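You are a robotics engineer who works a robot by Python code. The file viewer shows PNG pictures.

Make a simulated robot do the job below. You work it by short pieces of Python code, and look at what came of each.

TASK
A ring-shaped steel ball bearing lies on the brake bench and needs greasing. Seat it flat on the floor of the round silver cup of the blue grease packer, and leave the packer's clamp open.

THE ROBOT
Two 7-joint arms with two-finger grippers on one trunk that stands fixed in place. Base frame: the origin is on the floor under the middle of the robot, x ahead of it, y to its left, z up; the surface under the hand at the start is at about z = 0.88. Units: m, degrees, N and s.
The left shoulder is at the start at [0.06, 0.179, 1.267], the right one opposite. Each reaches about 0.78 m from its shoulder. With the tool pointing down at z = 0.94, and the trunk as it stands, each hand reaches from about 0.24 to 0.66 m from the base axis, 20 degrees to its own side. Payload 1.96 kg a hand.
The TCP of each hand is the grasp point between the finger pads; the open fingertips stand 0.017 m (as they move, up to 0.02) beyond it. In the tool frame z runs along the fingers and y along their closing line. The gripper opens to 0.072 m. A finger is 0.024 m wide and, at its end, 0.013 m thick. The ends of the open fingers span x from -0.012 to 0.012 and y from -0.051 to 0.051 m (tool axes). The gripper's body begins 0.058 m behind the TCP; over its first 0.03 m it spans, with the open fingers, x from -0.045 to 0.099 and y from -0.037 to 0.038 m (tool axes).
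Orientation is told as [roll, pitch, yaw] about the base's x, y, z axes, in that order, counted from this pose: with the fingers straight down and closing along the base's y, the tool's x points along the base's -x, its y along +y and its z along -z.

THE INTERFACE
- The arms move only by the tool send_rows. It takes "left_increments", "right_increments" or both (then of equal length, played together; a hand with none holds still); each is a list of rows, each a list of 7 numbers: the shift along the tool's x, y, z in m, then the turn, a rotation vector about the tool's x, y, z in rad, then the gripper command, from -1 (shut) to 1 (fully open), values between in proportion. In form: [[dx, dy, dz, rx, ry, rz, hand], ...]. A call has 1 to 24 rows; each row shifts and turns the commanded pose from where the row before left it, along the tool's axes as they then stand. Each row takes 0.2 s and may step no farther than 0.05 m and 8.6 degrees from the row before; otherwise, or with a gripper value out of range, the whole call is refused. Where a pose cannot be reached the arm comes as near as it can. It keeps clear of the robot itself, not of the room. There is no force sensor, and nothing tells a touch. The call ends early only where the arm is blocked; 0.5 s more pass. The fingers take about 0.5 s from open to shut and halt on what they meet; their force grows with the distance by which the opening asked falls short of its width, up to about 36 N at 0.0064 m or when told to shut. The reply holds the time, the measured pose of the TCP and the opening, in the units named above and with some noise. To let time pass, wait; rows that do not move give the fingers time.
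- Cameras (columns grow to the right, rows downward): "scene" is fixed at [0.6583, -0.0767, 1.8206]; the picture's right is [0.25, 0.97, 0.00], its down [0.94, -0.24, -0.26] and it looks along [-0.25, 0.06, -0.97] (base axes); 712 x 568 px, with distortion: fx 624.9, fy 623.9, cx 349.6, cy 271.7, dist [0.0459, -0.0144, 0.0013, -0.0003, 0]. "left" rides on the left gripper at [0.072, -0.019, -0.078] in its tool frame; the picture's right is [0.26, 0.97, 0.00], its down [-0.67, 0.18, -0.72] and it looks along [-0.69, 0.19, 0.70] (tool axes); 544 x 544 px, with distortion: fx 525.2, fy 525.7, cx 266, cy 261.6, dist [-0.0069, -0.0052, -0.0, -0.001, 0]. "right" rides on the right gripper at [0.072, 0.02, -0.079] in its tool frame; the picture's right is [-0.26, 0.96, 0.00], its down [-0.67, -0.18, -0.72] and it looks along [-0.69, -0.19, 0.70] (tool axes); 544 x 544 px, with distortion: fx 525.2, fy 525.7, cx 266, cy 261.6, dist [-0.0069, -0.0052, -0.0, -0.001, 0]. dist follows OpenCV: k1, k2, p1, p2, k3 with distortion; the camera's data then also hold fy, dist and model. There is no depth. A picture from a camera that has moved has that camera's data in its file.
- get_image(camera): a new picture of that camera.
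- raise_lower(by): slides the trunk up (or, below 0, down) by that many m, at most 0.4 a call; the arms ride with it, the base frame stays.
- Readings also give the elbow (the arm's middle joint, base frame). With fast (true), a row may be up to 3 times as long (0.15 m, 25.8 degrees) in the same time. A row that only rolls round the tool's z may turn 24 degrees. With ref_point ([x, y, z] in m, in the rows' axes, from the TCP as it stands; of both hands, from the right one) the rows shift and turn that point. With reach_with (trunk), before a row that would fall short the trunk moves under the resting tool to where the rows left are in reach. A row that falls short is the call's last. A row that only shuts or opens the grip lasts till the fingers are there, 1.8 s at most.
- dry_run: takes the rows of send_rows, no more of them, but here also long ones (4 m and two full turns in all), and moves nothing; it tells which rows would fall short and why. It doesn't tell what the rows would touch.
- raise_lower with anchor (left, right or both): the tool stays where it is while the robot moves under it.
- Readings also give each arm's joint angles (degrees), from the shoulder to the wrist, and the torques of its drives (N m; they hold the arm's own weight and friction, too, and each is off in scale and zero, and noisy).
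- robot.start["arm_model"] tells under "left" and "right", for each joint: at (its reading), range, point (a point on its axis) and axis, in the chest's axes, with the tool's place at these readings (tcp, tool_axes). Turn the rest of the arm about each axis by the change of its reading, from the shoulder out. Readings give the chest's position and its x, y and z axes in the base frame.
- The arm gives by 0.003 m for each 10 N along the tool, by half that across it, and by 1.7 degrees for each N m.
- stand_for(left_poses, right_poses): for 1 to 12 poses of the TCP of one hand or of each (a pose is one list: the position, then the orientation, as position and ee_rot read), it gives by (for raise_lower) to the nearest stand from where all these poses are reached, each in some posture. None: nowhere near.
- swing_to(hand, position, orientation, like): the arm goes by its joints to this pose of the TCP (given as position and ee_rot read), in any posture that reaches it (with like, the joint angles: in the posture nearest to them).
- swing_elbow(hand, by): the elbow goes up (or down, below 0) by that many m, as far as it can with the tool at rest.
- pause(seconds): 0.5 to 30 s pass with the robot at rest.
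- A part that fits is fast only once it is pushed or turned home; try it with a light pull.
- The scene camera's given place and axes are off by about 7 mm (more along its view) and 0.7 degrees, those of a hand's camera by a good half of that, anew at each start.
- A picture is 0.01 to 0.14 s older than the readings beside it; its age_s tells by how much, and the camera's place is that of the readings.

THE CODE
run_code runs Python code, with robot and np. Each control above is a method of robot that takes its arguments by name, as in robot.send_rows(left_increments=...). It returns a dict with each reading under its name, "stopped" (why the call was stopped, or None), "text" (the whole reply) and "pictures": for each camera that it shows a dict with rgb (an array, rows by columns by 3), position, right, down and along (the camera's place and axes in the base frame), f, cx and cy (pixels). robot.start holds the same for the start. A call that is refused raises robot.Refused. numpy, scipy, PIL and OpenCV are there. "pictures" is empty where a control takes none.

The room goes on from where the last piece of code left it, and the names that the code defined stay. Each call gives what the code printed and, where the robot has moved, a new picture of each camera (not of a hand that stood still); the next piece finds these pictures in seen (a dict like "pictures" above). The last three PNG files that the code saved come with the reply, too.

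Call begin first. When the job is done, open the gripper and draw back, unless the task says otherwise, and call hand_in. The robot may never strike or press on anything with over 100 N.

Request:
begin()

```text
The code runs in /workdir/runs/start0.
clock: 0.0
left_position: [0.3821, 0.1253, 1.1907]
left_ee_rot: [0.0, 0.2, 0.0]
left_grip_width: 0.0722
left_joint angles: [-11.6, 3.6, -2.2, 122.1, 0.2, 54.3, 9.2]
left_joint torques: [0.08, -7.76, 0.46, -5.01, 0.02, 0.01, 0.06]
left_elbow: [0.1094, 0.1719, 1.5365]
right_position: [0.3631, -0.2294, 1.1981]
right_ee_rot: [0.0, 0.0, -0.1]
right_grip_width: 0.0719
right_joint angles: [-5.5, -1.4, -14.8, 126.3, -0.4, 55.0, -9.1]
right_joint torques: [0.41, -6.31, 0.4, -5.76, 0.02, -0.07, 0.02]
right_elbow: [0.0865, -0.1836, 1.5389]
trunk travel left (down, up): [-0.812, 0.178]
chest position: [0.0019, -0.0013, 1.2654]
chest axes: [[1.0, -0.0002, -0.0011], [0.0002, 1.0, 0.0002], [0.0011, -0.0002, 1.0]]
at 0 s; pictures: scene, right, left
```

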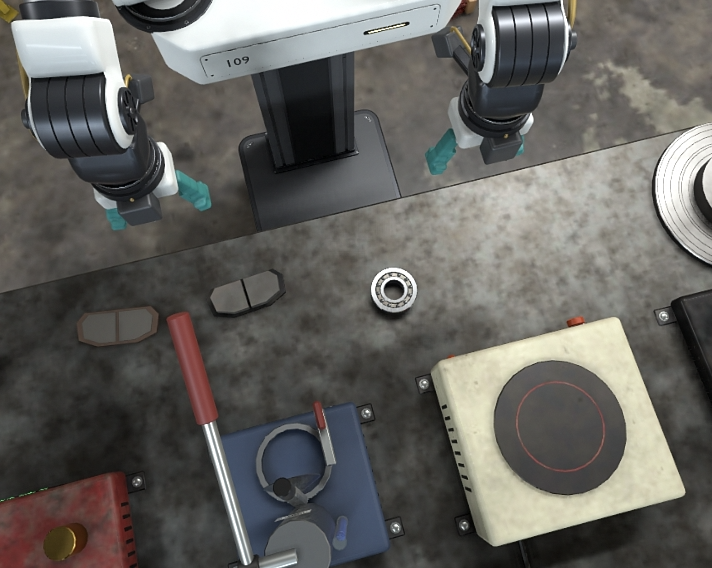

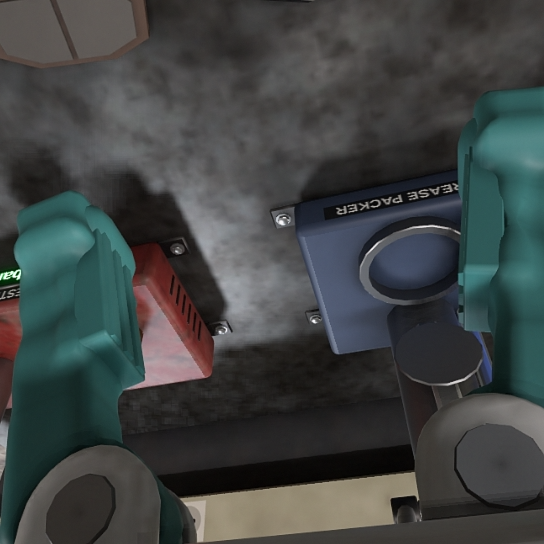

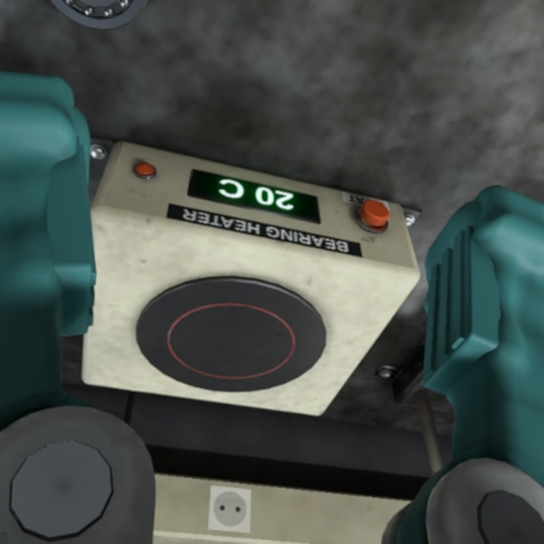

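```python
import numpy as np, cv2
from PIL import Image
from scipy.spatial.transform import Rotation as Rot
S=robot.start
print(S.keys())
for k,p in S['pictures'].items():
    print(k,{a:b for a,b in p.items() if a!='rgb'})
print(S['arm_model'])
def crop(p,box,s,name):
    im=Image.fromarray(p['rgb'].astype(np.uint8)).crop(box)
    im=im.resize((im.width*s,im.height*s),Image.BICUBIC); im.save(name)
crop(S['pictures']['scene'],(150,290,430,568),4,'a.png')
crop(S['pictures']['scene'],(350,245,440,335),8,'b.png')
crop(S['pictures']['right'],(260,150,544,544),3,'c.png')
```

```text
dict_keys(['stopped', 'text', 'clock', 'left_position', 'left_ee_rot', 'left_grip_width', 'left_joint angles', 'left_joint torques', 'left_elbow', 'right_position', 'right_ee_rot', 'right_grip_width', 'right_joint angles', 'right_joint torques', 'right_elbow', 'trunk travel left (down, up)', 'chest position', 'chest axes', 'pictures', 'arm_model'])
scene {'position': array([ 0.6583, -0.0767,  1.8206]), 'right': array([0.2478, 0.9688, 0.    ]), 'down': array([ 0.9354, -0.2393, -0.2603]), 'along': array([-0.2521,  0.0645, -0.9655]), 'f': 624.9, 'cx': 349.6, 'cy': 271.7, 'fy': 623.9, 'dist': array([ 0.0459, -0.0144,  0.0013, -0.0003,  0.    ]), 'model': 'radial', 'age_s': 0.023}
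right {'position': array([ 0.2901, -0.2099,  1.277 ]), 'right': array([2.623e-01, 9.650e-01, 5.000e-04]), 'down': array([ 0.6741, -0.1836,  0.7156]), 'along': array([ 0.6906, -0.1873, -0.6985]), 'f': 525.2, 'cx': 266.0, 'cy': 261.6, 'fy': 525.7, 'dist': array([-0.0069, -0.0052, -0.    , -0.001 ,  0.    ]), 'model': 'radial', 'age_s': 0.028}
left {'position': array([0.3113, 0.1075, 1.2697]), 'right': array([-0.2616,  0.9652,  0.0019]), 'down': array([0.6743, 0.1814, 0.7159]), 'along': array([ 0.6906,  0.1886, -0.6982]), 'f': 525.2, 'cx': 266.0, 'cy': 261.6, 'fy': 525.7, 'dist': array([-0.0069, -0.0052, -0.    , -0.001 ,  0.    ]), 'model': 'radial', 'age_s': 0.033}
{'left': {'at': [-11.57, 3.55, -2.23, 122.13, 0.17, 54.33, 9.23], 'range': [[-129.0, 129.0], [-18.0, 155.0], [-147.0, 147.0], [2.0, 147.0], [-164.0, 164.0], [-115.0, 55.0], [-172.0, 172.0]], 'point': [[0.0587, 0.1788, -0.0996], [0.0586, 0.1789, 0.0004], [0.0634, 0.1779, 0.0812], [0.1087, 0.17, 0.2677], [0.2089, 0.1536, 0.2375], [0.3798, 0.1257, 0.1135], [0.3798, 0.1257, 0.0435]], 'axis': [[-0.0011, 0.0002, 1.0], [0.2005, 0.9797, 0.0], [-0.0596, 0.0122, -0.9981], [0.1624, 0.9867, 0.0023], [-0.8024, 0.1306, 0.5823], [0.1607, 0.987, 0.0], [-0.001, 0.0002, 1.0]], 'slides': [False, False, False, False, False, False, False], 'tcp': [0.38, 0.1257, -0.0745], 'tool_axes': [[-1.0, 0.0003, -0.001], [0.0003, 1.0, -0.0002], [0.001, -0.0002, -1.0]]}, 'right': {'at': [-5.5, -1.36, -14.85, 126.26, -0.4, 55.0, -9.09], 'range': [[-129.0, 129.0], [-18.0, 155.0], [-147.0, 147.0], [2.0, 147.0], [-164.0, 164.0], [-115.0, 55.0], [-172.0, 172.0]], 'point': [[0.0587, -0.1783, -0.0995], [0.0586, -0.1782, 0.0005], [0.0566, -0.1784, 0.0815], [0.086, -0.1844, 0.2712], [0.1866, -0.2008, 0.2422], [0.3591, -0.2284, 0.1205], [0.3592, -0.2284,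 0.0505]], 'axis': [[0.0011, -0.0002, -1.0], [-0.0958, 0.9954, -0.0004], [-0.0248, -0.002, 0.9997], [0.1624, 0.9867, 0.006], [0.81, -0.1298, -0.5719], [0.1584, 0.9874, 0.0002], [0.002, -0.0001, -1.0]], 'slides': [False, False, False, False, False, False, False], 'tcp': [0.3594, -0.2284, -0.0675], 'tool_axes': [[-1.0, 0.0005, -0.002], [0.0005, 1.0, -0.0001], [0.002, -0.0001, -1.0]]}}
at 0 s; pictures: a.png, b.png, c.png
```

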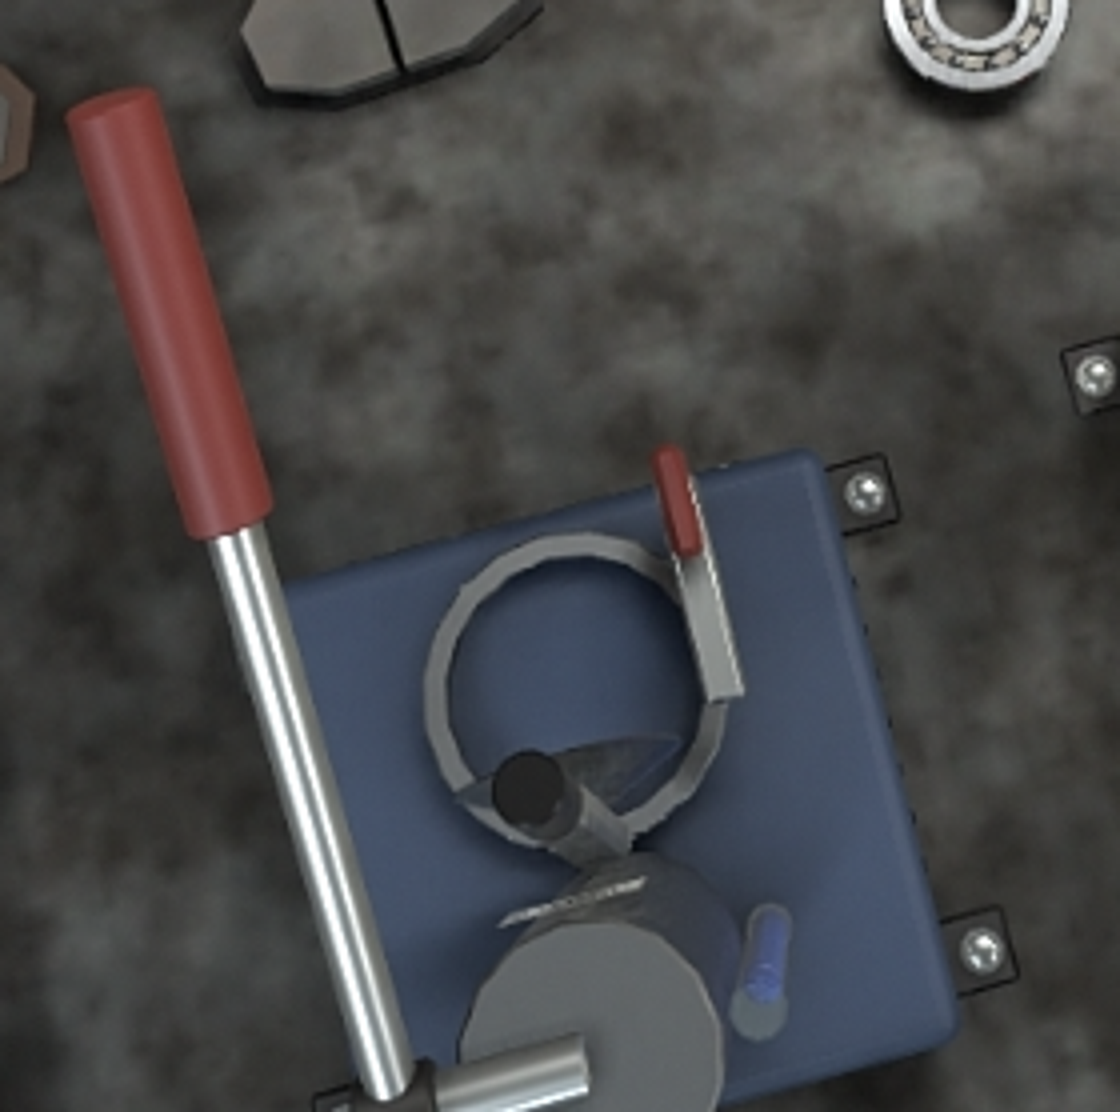

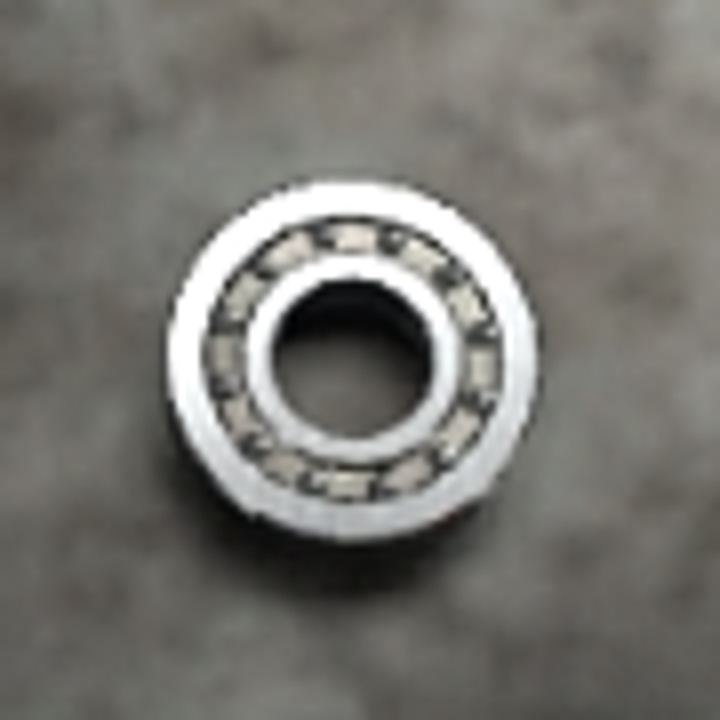

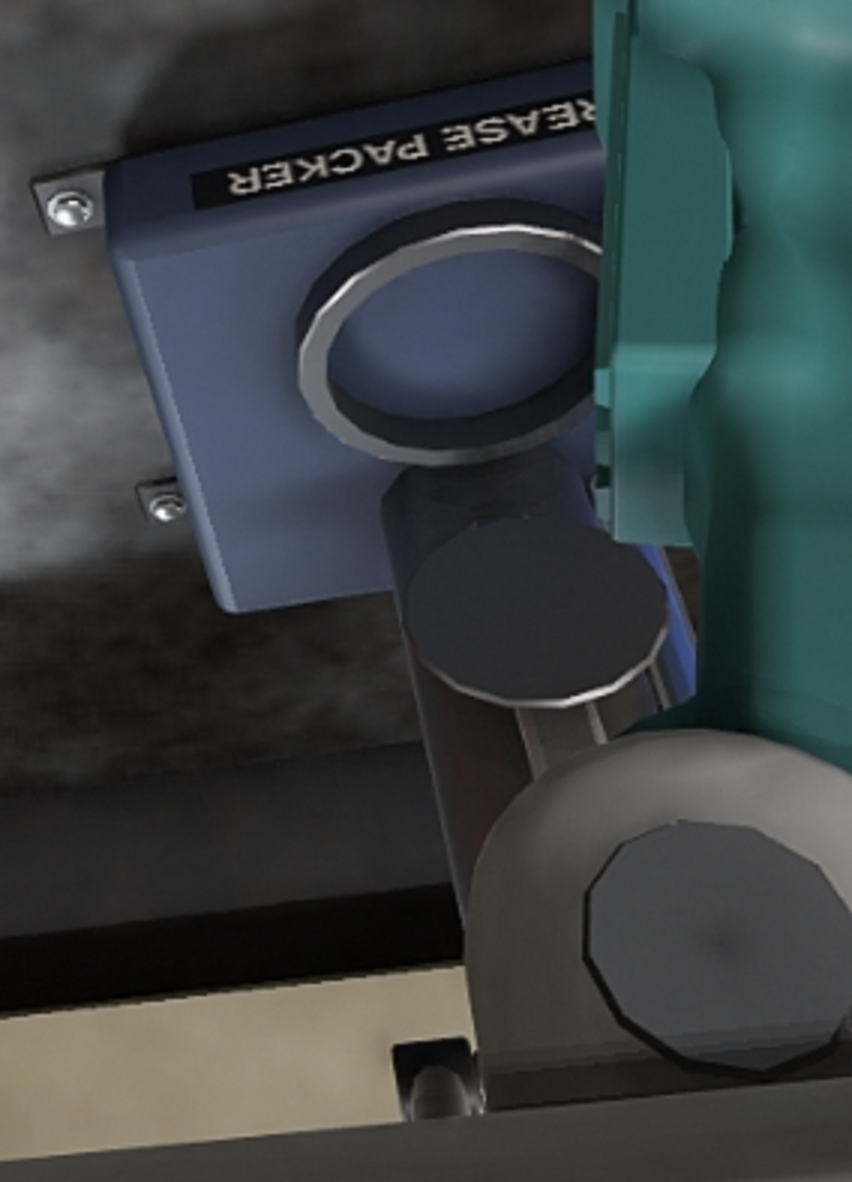

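```python
def K(p): return np.array([[p['f'],0,p['cx']],[0,p.get('fy',p['f']),p['cy']],[0,0,1.]])
def RC(p): return np.array([p['right'],p['down'],p['along']],float)
def ray(p,uv):
    u=cv2.undistortPoints(np.array([[uv]],float),K(p),np.array(p['dist'],float))[0,0]
    d=RC(p).T@np.array([u[0],u[1],1]); return np.array(p['position'],float),d/np.linalg.norm(d)
def onz(p,uv,z):
    o,d=ray(p,uv); return o+d*(z-o[2])/d[2]
def proj(p,X):
    X=np.atleast_2d(X).astype(float); c=(X-np.array(p['position']))@RC(p).T
    return cv2.projectPoints(c,np.zeros(3),np.zeros(3),K(p),np.array(p['dist'],float))[0][:,0]
def tri(*obs):
    A=np.zeros((3,3));b=np.zeros(3);rs=[]
    for p,uv in obs:
        o,d=ray(p,uv);M=np.eye(3)-np.outer(d,d);A+=M;b+=M@o;rs.append((o,M))
    X=np.linalg.solve(A,b); return X,[round(float(np.linalg.norm(M@(X-o))),4) for o,M in rs]
np.set_printoptions(precision=4,suppress=True)
P0=S['pictures'];sc=P0['scene']
for z in(0.88,0.90):
    print(z,onz(sc,(394,290),z),np.linalg.norm(onz(sc,(370.8,290),z)-onz(sc,(417.2,290),z)),np.linalg.norm(onz(sc,(384,290),z)-onz(sc,(404,290),z)))
print('cup',tri((sc,(294,463.5)),(P0['right'],(419,265))))
print('bolt',tri((sc,(423.5,384)),(P0['left'],(97,152))))
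print('bolt',tri((sc,(137.5,482)),(P0['right'],(177,248))))
print('bearing',tri((sc,(394,290)),(P0['left'],(97,-15))))
for z in (0.92,0.94,0.96):
    print(z,onz(sc,(294,463.5),z),np.linalg.norm(onz(sc,(256,463.5),z)-onz(sc,(332,463.5),z)),np.linalg.norm(onz(sc,(262,463.5),z)-onz(sc,(326,463.5),z)))
```

```text
0.88 [0.4581 0.0454 0.88  ] 0.07171628251172582 0.030913722757577335
0.9 [0.4624 0.0428 0.9   ] 0.07019137750403444 0.030256403540958633
cup (array([ 0.6691, -0.1604,  0.9352]), [0.0038, 0.0038])
bolt (array([0.6044, 0.0417, 0.8824]), [0.008, 0.008])
bolt (array([ 0.6356, -0.3903,  0.8818]), [0.0095, 0.0095])
bearing (array([0.459 , 0.0376, 0.8981]), [0.0062, 0.0062])
0.92 [ 0.6685 -0.158   0.92  ] 0.10416126693399455 0.08771825655402894
0.94 [ 0.6683 -0.1562  0.94  ] 0.10184811421505177 0.08577026062789017
0.96 [ 0.6681 -0.1544  0.96  ] 0.09953496149610894 0.0838222647017514
at 0 s; pictures: none, as the robot has not moved
```

```python
R0=np.diag([-1.,1,-1])
def Rof(rpy): return Rot.from_euler('xyz',rpy,degrees=True).as_matrix()@R0
def rpyof(R): return Rot.from_matrix(R@R0).as_euler('xyz',degrees=True)
last=dict(S); grip={'left':1.0,'right':1.0}
def pose(h): return np.array(last[h+'_position'],float),Rof(last[h+'_ee_rot'])
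def mkrows(p0,Ra,p1,Rb,g,step=0.03,ang=6):
    rv=Rot.from_matrix(Ra.T@Rb).as_rotvec()
    n=max(1,int(np.ceil(np.linalg.norm(p1-p0)/step)),int(np.ceil(np.degrees(np.linalg.norm(rv))/ang)))
    rows=[];R=Ra.copy()
    for i in range(n):
        d=R.T@((p1-p0)/n); rows.append([*map(float,d),*map(float,rv/n),float(g)]); R=R@Rot.from_rotvec(rv/n).as_matrix()
    return rows
def show(r,h):
    print(h,'pos',r[h+'_position'],'rot',r[h+'_ee_rot'],'w',r[h+'_grip_width'],'stopped',r['stopped'],'t',r['clock'])
    print('   q',r[h+'_joint angles'],'tq',r[h+'_joint torques'],'elbow',r[h+'_elbow'])
def send(h,rows,quiet=False,**kw):
    global last
    for i in range(0,len(rows),24):
        r=robot.send_rows(**{h+'_increments':rows[i:i+24]},**kw); last.update(r)
        if r['stopped']: print(r['text']);break
    if not quiet: show(r,h)
    return r
def move(h,p,rpy=None,g=None,step=0.03,ang=6,dry=False,quiet=False):
    p0,Ra=pose(h); Rb=Ra if rpy is None else (Rof(rpy) if np.ndim(rpy)==1 else rpy)
    if g is not None and not dry: grip[h]=g
    rows=mkrows(p0,Ra,np.array(p,float),Rb,grip[h],step,ang)
    if dry:
        r=robot.dry_run(**{h+'_increments':rows[:24]}); print(r['text']); return r
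    return send(h,rows,quiet)
shots={}
def snap(name,cam):
    r=robot.get_image(camera=cam); p=dict(r['pictures'][cam]); 
    for k in r:
        if k.startswith(('left_','right_','chest')): last[k]=r[k]
    p['cam']=cam
    if cam!='scene': p['tcp'],p['R']=pose(cam)
    shots[name]=p; return p
for k in P0:
    p=dict(P0[k]);p['cam']=k
    if k!='scene': p['tcp'],p['R']=pose(k)
    shots[k[0].upper()+'0']=p
move('left',[0.42,0.10,1.17],[0,-20,-60],dry=True)
```

```text
every row is in reach
at 0 s; pictures: scene
```

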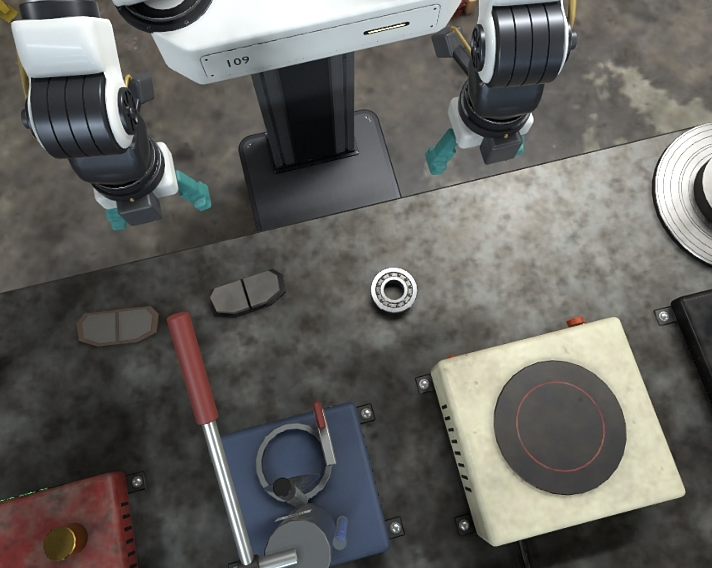

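```python
move('left',[0.42,0.10,1.17],[0,-20,-60]); snap('L1','left');
```

```text
left pos [0.4188, 0.0988, 1.172] rot [0.5, -20.0, -59.9] w 0.0722 stopped None t 3.3
   q [-3.1, 7.1, 1.1, 124.4, 25.8, 39.4, -74.4] tq [0.16, -8.44, 0.35, -5.12, 0.28, -0.13, 0.09] elbow [0.1253, 0.1752, 1.5288]
at 3 s; pictures: scene, left
```

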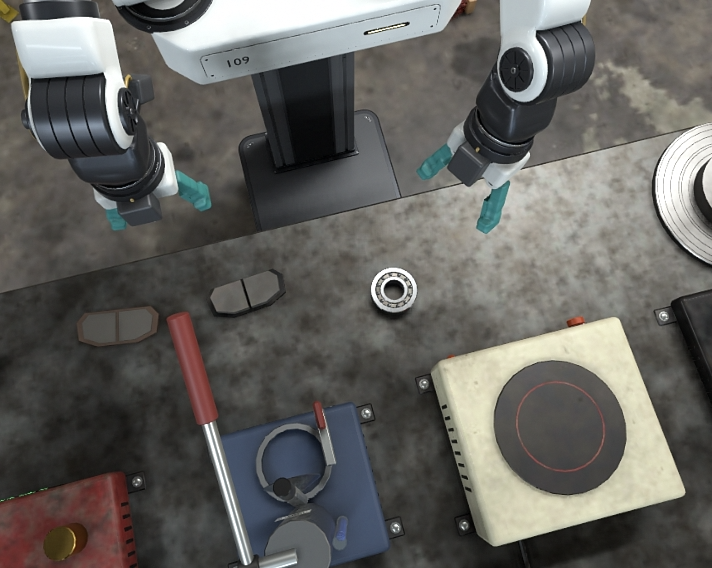

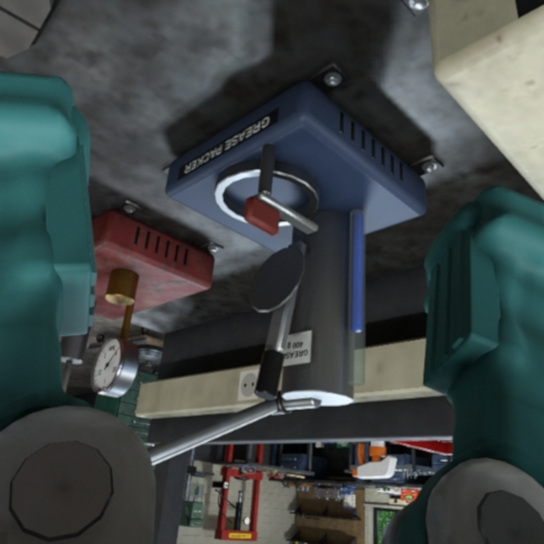

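```python
def cropu(p,box,s,name):
    im=Image.fromarray(p['rgb'].astype(np.uint8)).crop(box)
    im=im.resize((im.width*s,im.height*s),Image.BICUBIC).rotate(180); im.save(name)
cropu(shots['L1'],(130,50,450,470),3,'a.png')
crop(shots['L1'],(190,120,350,320),6,'b.png')
```

```text
at 3 s; pictures: a.png, b.png
```

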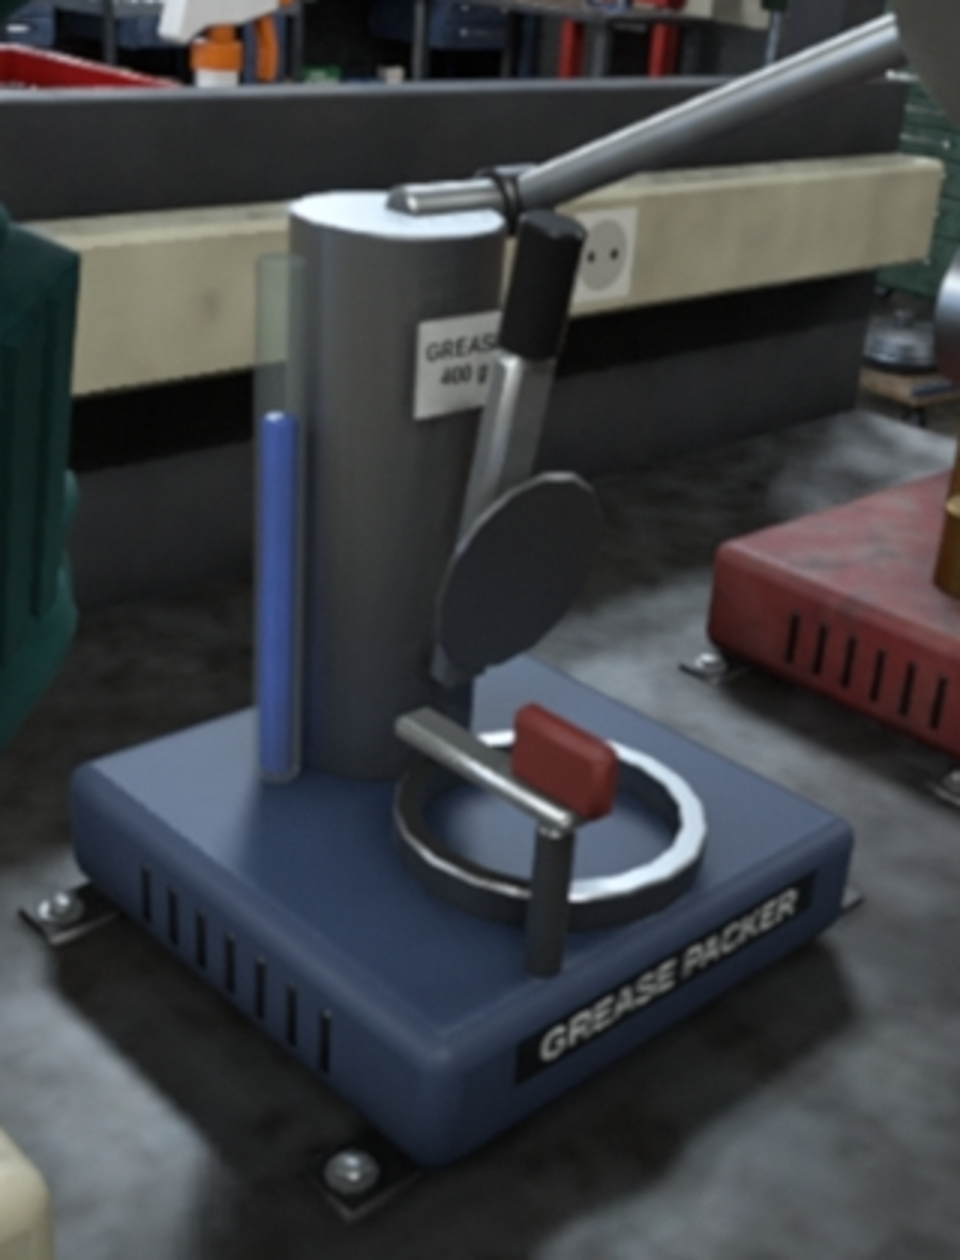

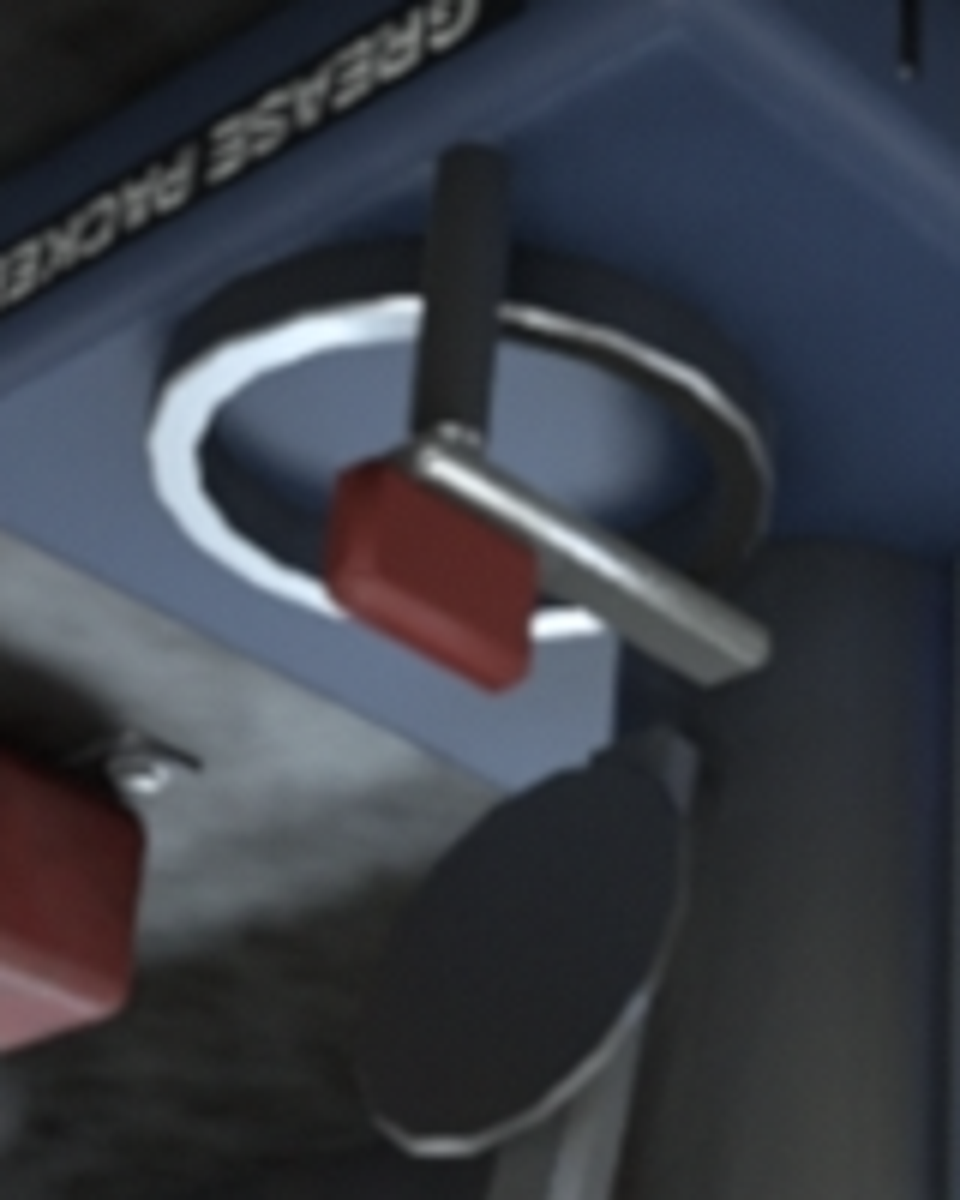

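```python
L1=shots['L1']
print('clamp top',tri((sc,(282,486.5)),(L1,(266,396))))
print('lever pivot',tri((sc,(251,563)),(L1,(280,405))))
print('tab',tri((sc,(319.3,415)),(L1,(261,228))))
print('bar end',tri((sc,(331,463.5)),(L1,(313,230))))
print('cup',tri((sc,(294,463.5)),(L1,(267,198))))
print('bolt',tri((sc,(366.3,413)),(L1,(332,78))))
print('bolt',tri((sc,(395.5,527)),(L1,(430,167))))
# lever: plane through the scene ray set and ray of L1
o,d=ray(L1,(153,457))
for t in np.arange(0.35,0.6,0.025):
    X=o+d*t; print(X,proj(sc,X))
move('left',[0.47,-0.01,1.08],[0,-5,-55]); snap('L2','left');
```

```text
clamp top (array([ 0.6808, -0.1597,  1.1359]), [0.0059, 0.0059])
lever pivot (array([ 0.7444, -0.2058,  1.1296]), [0.0052, 0.0052])
tab (array([ 0.614 , -0.1106,  1.0147]), [0.0069, 0.0069])
bar end (array([ 0.6758, -0.1105,  0.9897]), [0.0055, 0.0055])
cup (array([ 0.6631, -0.161 ,  0.9423]), [0.0072, 0.0072])
bolt (array([ 0.6228, -0.0482,  0.884 ]), [0.0063, 0.0063])
bolt (array([ 0.7821, -0.0477,  0.8889]), [0.0048, 0.0048])
[ 0.5447 -0.1213  1.201 ] [[278.0575 337.5283]]
[ 0.5583 -0.1423  1.1995] [[260.4871 356.1253]]
[ 0.5718 -0.1632  1.1981] [[242.6825 374.9709]]
[ 0.5853 -0.1842  1.1967] [[224.632  394.0775]]
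[ 0.5988 -0.2052  1.1952] [[206.3237 413.4577]]
[ 0.6124 -0.2262  1.1938] [[187.7462 433.1239]]
[ 0.6259 -0.2471  1.1924] [[168.8878 453.0883]]
[ 0.6394 -0.2681  1.1909] [[149.7376 473.3627]]
[ 0.6529 -0.2891  1.1895] [[130.2852 493.9584]]
[ 0.6664 -0.3101  1.188 ] [[110.5208 514.8857]]
left pos [0.4694, -0.0096, 1.0799] rot [-0.1, -5.0, -55.4] w 0.0722 stopped None t 5.1
   q [-25.3, 36.6, -2.2, 98.1, 6.3, 41.3, -36.5] tq [-0.37, -12.58, -0.13, -4.98, 0.04, -0.16, 0.08] elbow [0.2313, 0.0987, 1.4627]
at 5 s; pictures: scene, left
```

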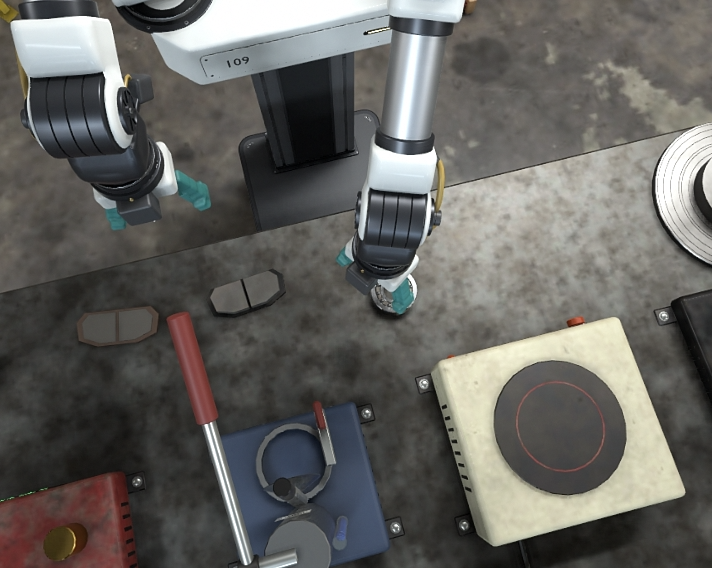

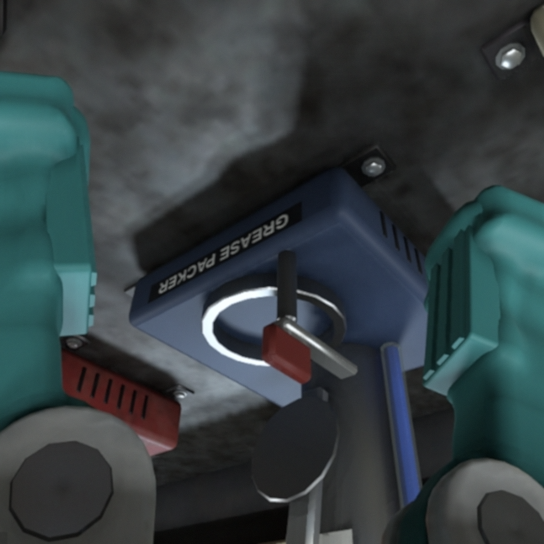

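```python
move('left',[0.40,0.08,1.05],[0,0,-45]); snap('L3','left');
move('left',[0.41,0.08,0.965],[0,0,-50]); snap('L4','left');
crop(shots['L3'],(0,0,544,544),1,'a.png')
```

```text
left pos [0.3993, 0.0813, 1.0502] rot [-0.4, 0.1, -44.7] w 0.0722 stopped None t 6.5
   q [-21.6, 28.8, -6.2, 119.6, 6.3, 32.1, -33.9] tq [-0.16, -9.97, -0.39, -4.18, -0.05, 0.05, 0.13] elbow [0.2092, 0.1235, 1.4882]
left pos [0.4106, 0.0786, 0.9626] rot [0.1, 0.1, -50.3] w 0.0722 stopped None t 7.5
   q [-18.8, 45.5, -3.0, 113.3, 5.5, 21.3, -38.7] tq [-0.21, -11.31, 0.17, -3.15, 0.09, -0.07, 0.1] elbow [0.2649, 0.1111, 1.4303]
at 8 s; pictures: scene, left, a.png
```

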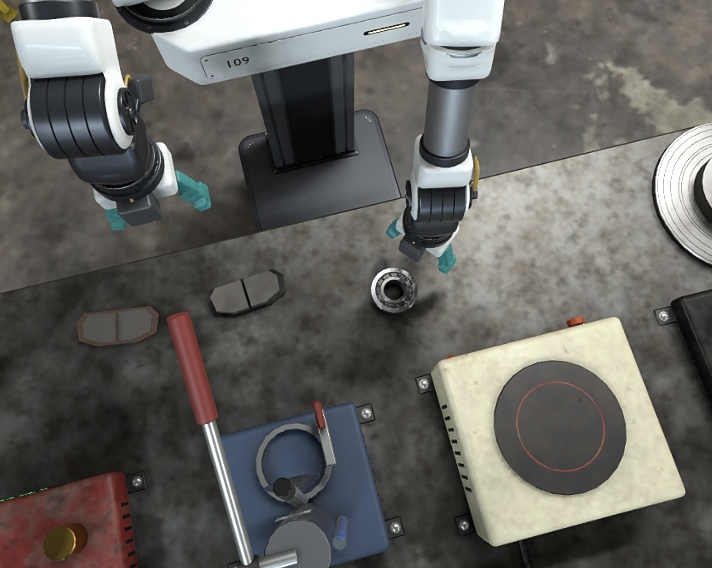

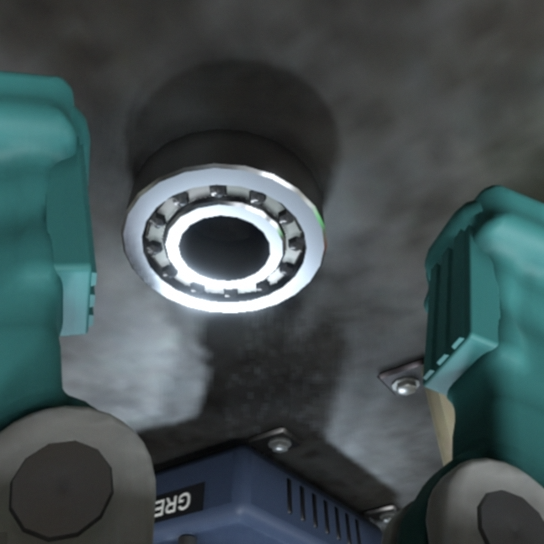

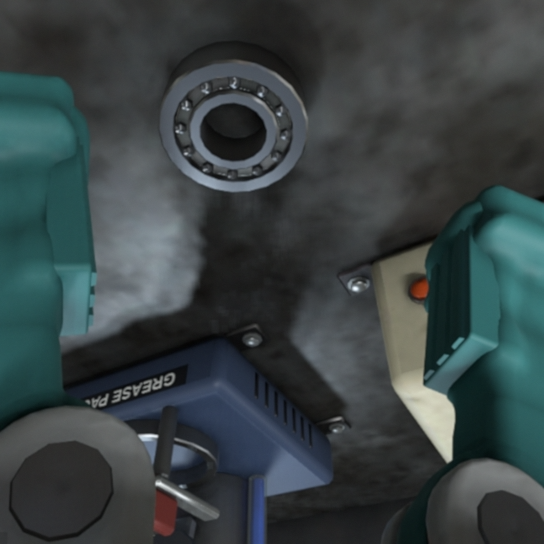

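```python
move('left',[0.41,0.12,1.06],[0,0,-50],quiet=True)
move('left',[0.43,0.24,1.06],[0,-25,-100],dry=True)
move('right',[0.37,-0.12,1.10],[0,0,15],dry=True)
move('left',[0.43,0.24,1.06],[0,-25,-100])
move('right',[0.37,-0.12,1.10],[0,0,15]); snap('R1','right'); snap('L5','left');
```

```text
every row is in reach
every row is in reach
left pos [0.4274, 0.2422, 1.0607] rot [-0.2, -25.0, -99.9] w 0.0722 stopped None t 11.6
   q [34.0, 38.1, 16.1, 106.2, 14.9, 50.8, -130.9] tq [-0.39, -12.19, 1.53, -3.6, 0.31, 0.19, 0.13] elbow [0.2259, 0.2771, 1.4586]
right pos [0.3695, -0.1181, 1.1011] rot [-0.1, 0.1, 14.8] w 0.0719 stopped None t 13.7
   q [-15.4, 13.9, -4.8, 129.5, 1.7, 36.6, -5.4] tq [0.34, -8.69, 0.07, -4.62, 0.03, -0.05, -0.04] elbow [0.1536, -0.1562, 1.5211]
at 14 s; pictures: scene, right, left
```

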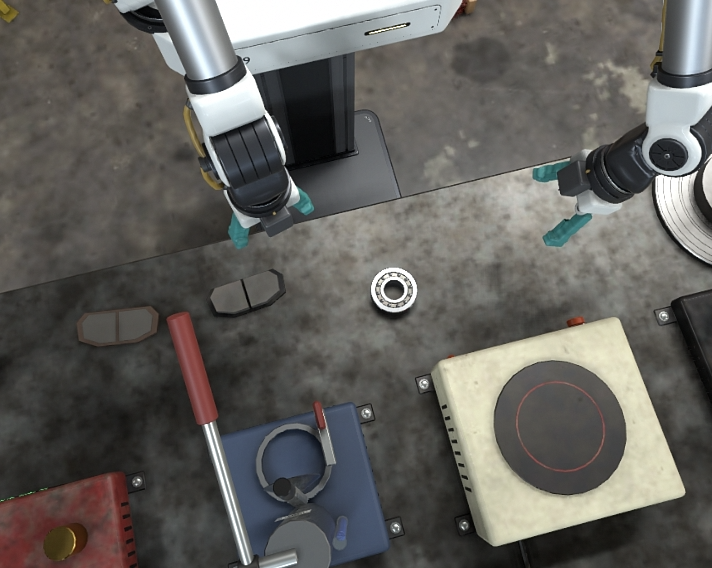

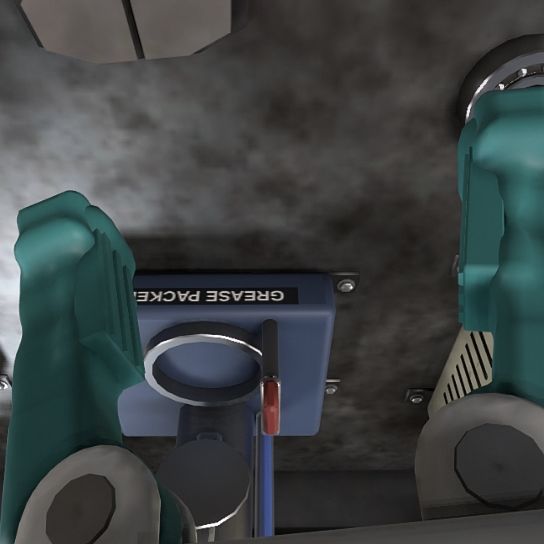

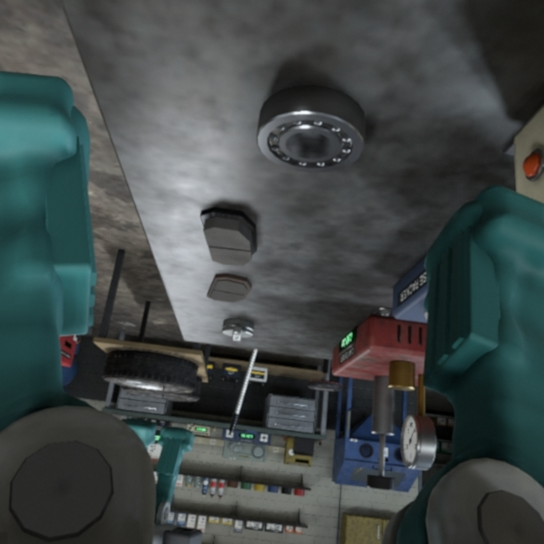

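```python
move('right',[0.39,-0.06,1.06],[0,0,50]); snap('R2','right')
move('right',[0.42,-0.02,0.97],[0,0,60]); snap('R3','right')
move('right',[0.42,0.02,0.99],[0,0,10]); snap('R4','right'); snap('L6','left')
Image.fromarray(np.hstack([shots['R2']['rgb'],shots['R3']['rgb']]).astype(np.uint8)).save('a.png')
cropu(shots['L6'],(0,0,544,544),2,'b.png')
```

```text
right pos [0.3893, -0.0623, 1.0604] rot [-0.3, 0.0, 50.6] w 0.0719 stopped None t 15.3
   q [-16.2, 25.9, 3.9, 121.5, -3.7, 32.4, -27.8] tq [0.62, -10.75, 0.59, -4.03, 0.11, -0.14, 0.01] elbow [0.2015, -0.132, 1.4958]
right pos [0.421, -0.0166, 0.9699] rot [0.1, 0.0, 59.7] w 0.0719 stopped None t 16.6
   q [-20.0, 47.4, 4.6, 106.3, -7.5, 26.5, -29.8] tq [0.61, -12.06, 0.63, -4.05, 0.02, -0.13, -0.03] elbow [0.2665, -0.1009, 1.4216]
right pos [0.4205, 0.0172, 0.9905] rot [0.1, 0.2, 10.2] w 0.0719 stopped None t 19.4
   q [-33.7, 46.0, -6.0, 103.4, 8.6, 31.0, 12.0] tq [0.36, -13.2, -0.05, -3.8, 0.06, -0.12, -0.06] elbow [0.2425, -0.0594, 1.4309]
at 19 s; pictures: scene, right, a.png, b.png
```

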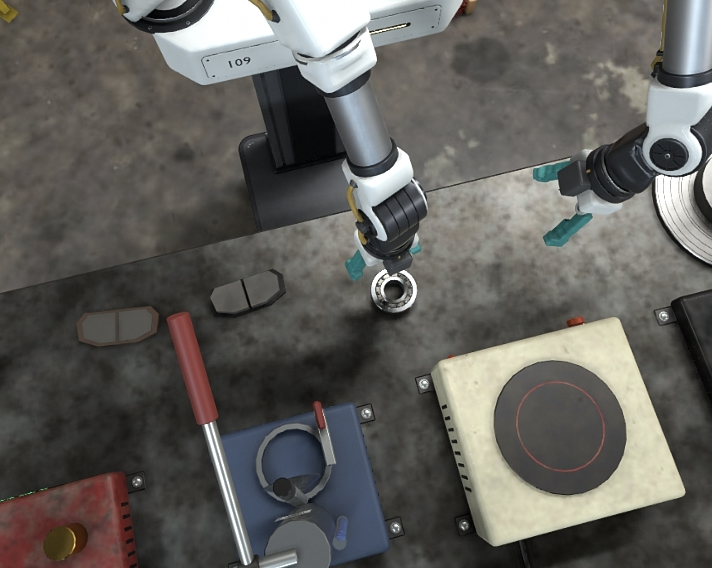

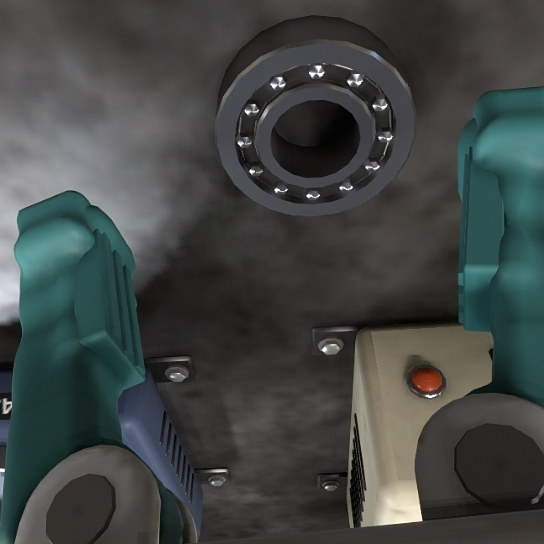

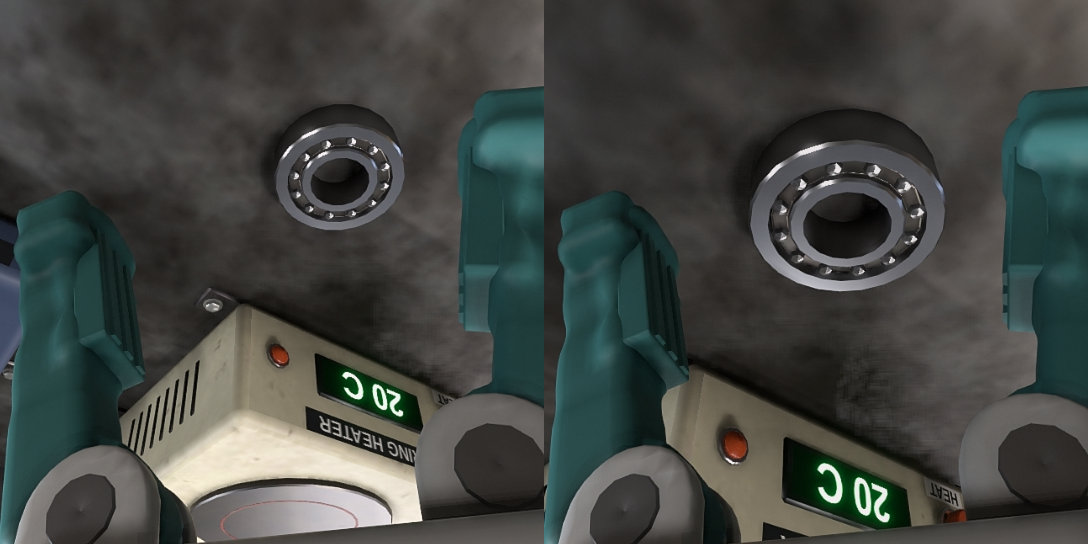

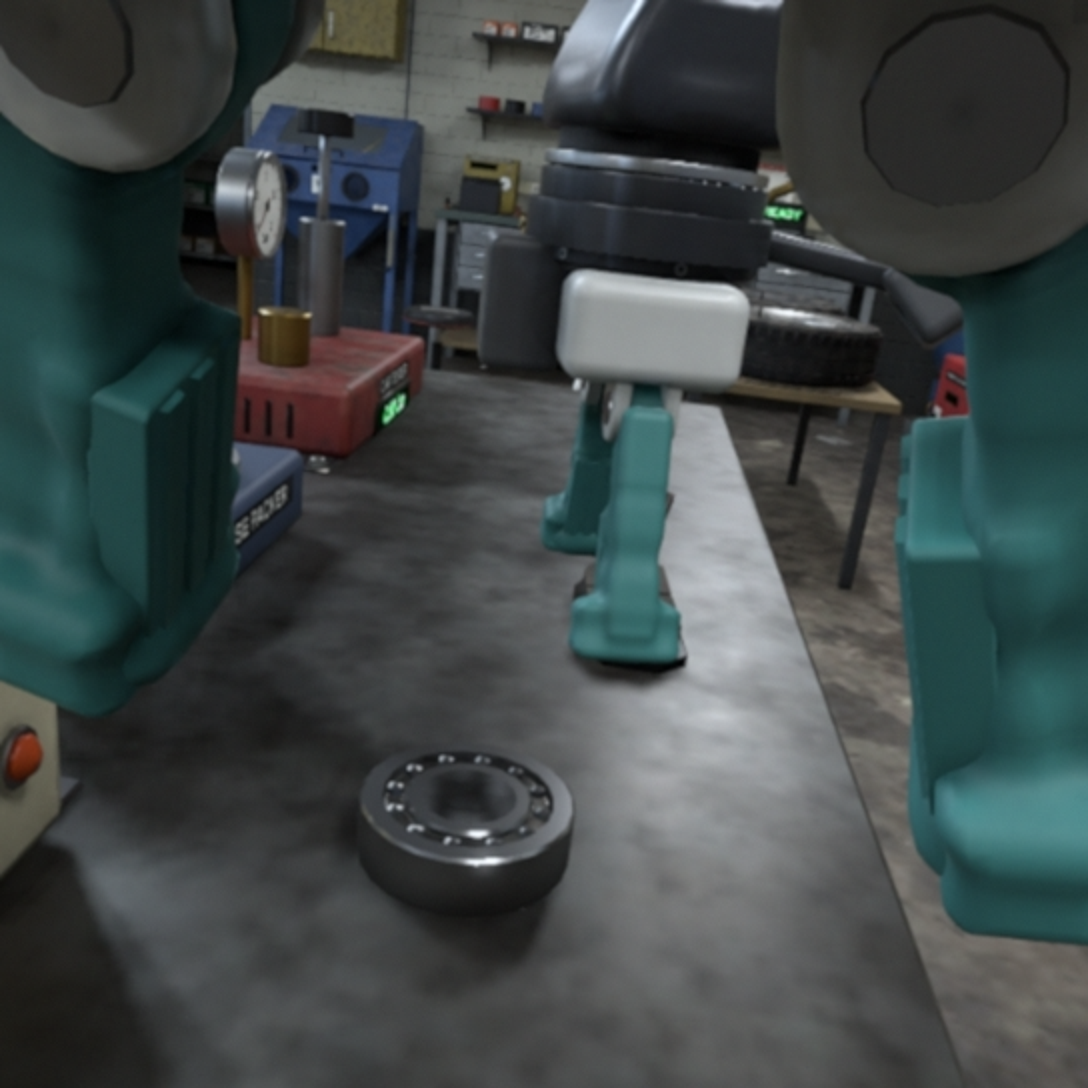

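```python
move('right',[0.43,0.04,0.99],[0,0,90]); snap('R5','right'); snap('L7','left')
def setg(h,w,n=3):
    grip[h]=float(np.clip(w/0.072*2-1,-1,1)); return send(h,[[0,0,0,0,0,0,grip[h]]]*n)
setg('right',0.030); snap('L8','left'); snap('R6','right')
setg('right',0.020); snap('L9','left'); snap('R7','right')
ims=[np.array(Image.fromarray(shots[k]['rgb'].astype(np.uint8)).crop((130,200,430,544)).resize((600,688),Image.BICUBIC).rotate(180)) for k in('L7','L8','L9')]
Image.fromarray(np.hstack(ims)).save('a.png')
Image.fromarray(np.hstack([shots['R5']['rgb'],shots['R6']['rgb']]).astype(np.uint8)).save('b.png')
```

```text
right pos [0.4297, 0.0412, 0.9903] rot [-0.1, 0.0, 89.9] w 0.0719 stopped None t 22.7
   q [-21.3, 48.8, 11.7, 98.3, -15.9, 34.2, -47.7] tq [0.5, -13.82, 1.45, -3.8, 0.04, -0.15, -0.03] elbow [0.2681, -0.0907, 1.4179]
right pos [0.43, 0.0412, 0.9906] rot [-0.2, -0.5, 89.8] w 0.0298 stopped None t 23.9
   q [-20.9, 48.7, 11.9, 98.5, -15.7, 33.9, -48.0] tq [-0.11, -13.3, 1.46, -4.37, 0.02, -0.06, -0.01] elbow [0.2707, -0.0886, 1.4203]
right pos [0.4287, 0.0408, 0.9909] rot [-0.1, -0.3, 89.7] w 0.0201 stopped None t 25.1
   q [-21.0, 48.9, 11.9, 98.4, -15.7, 34.0, -47.9] tq [-0.15, -13.15, 1.76, -4.26, 0.07, -0.06, -0.02] elbow [0.2694, -0.0911, 1.4171]
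at 25 s; pictures: scene, right, a.png, b.png
```

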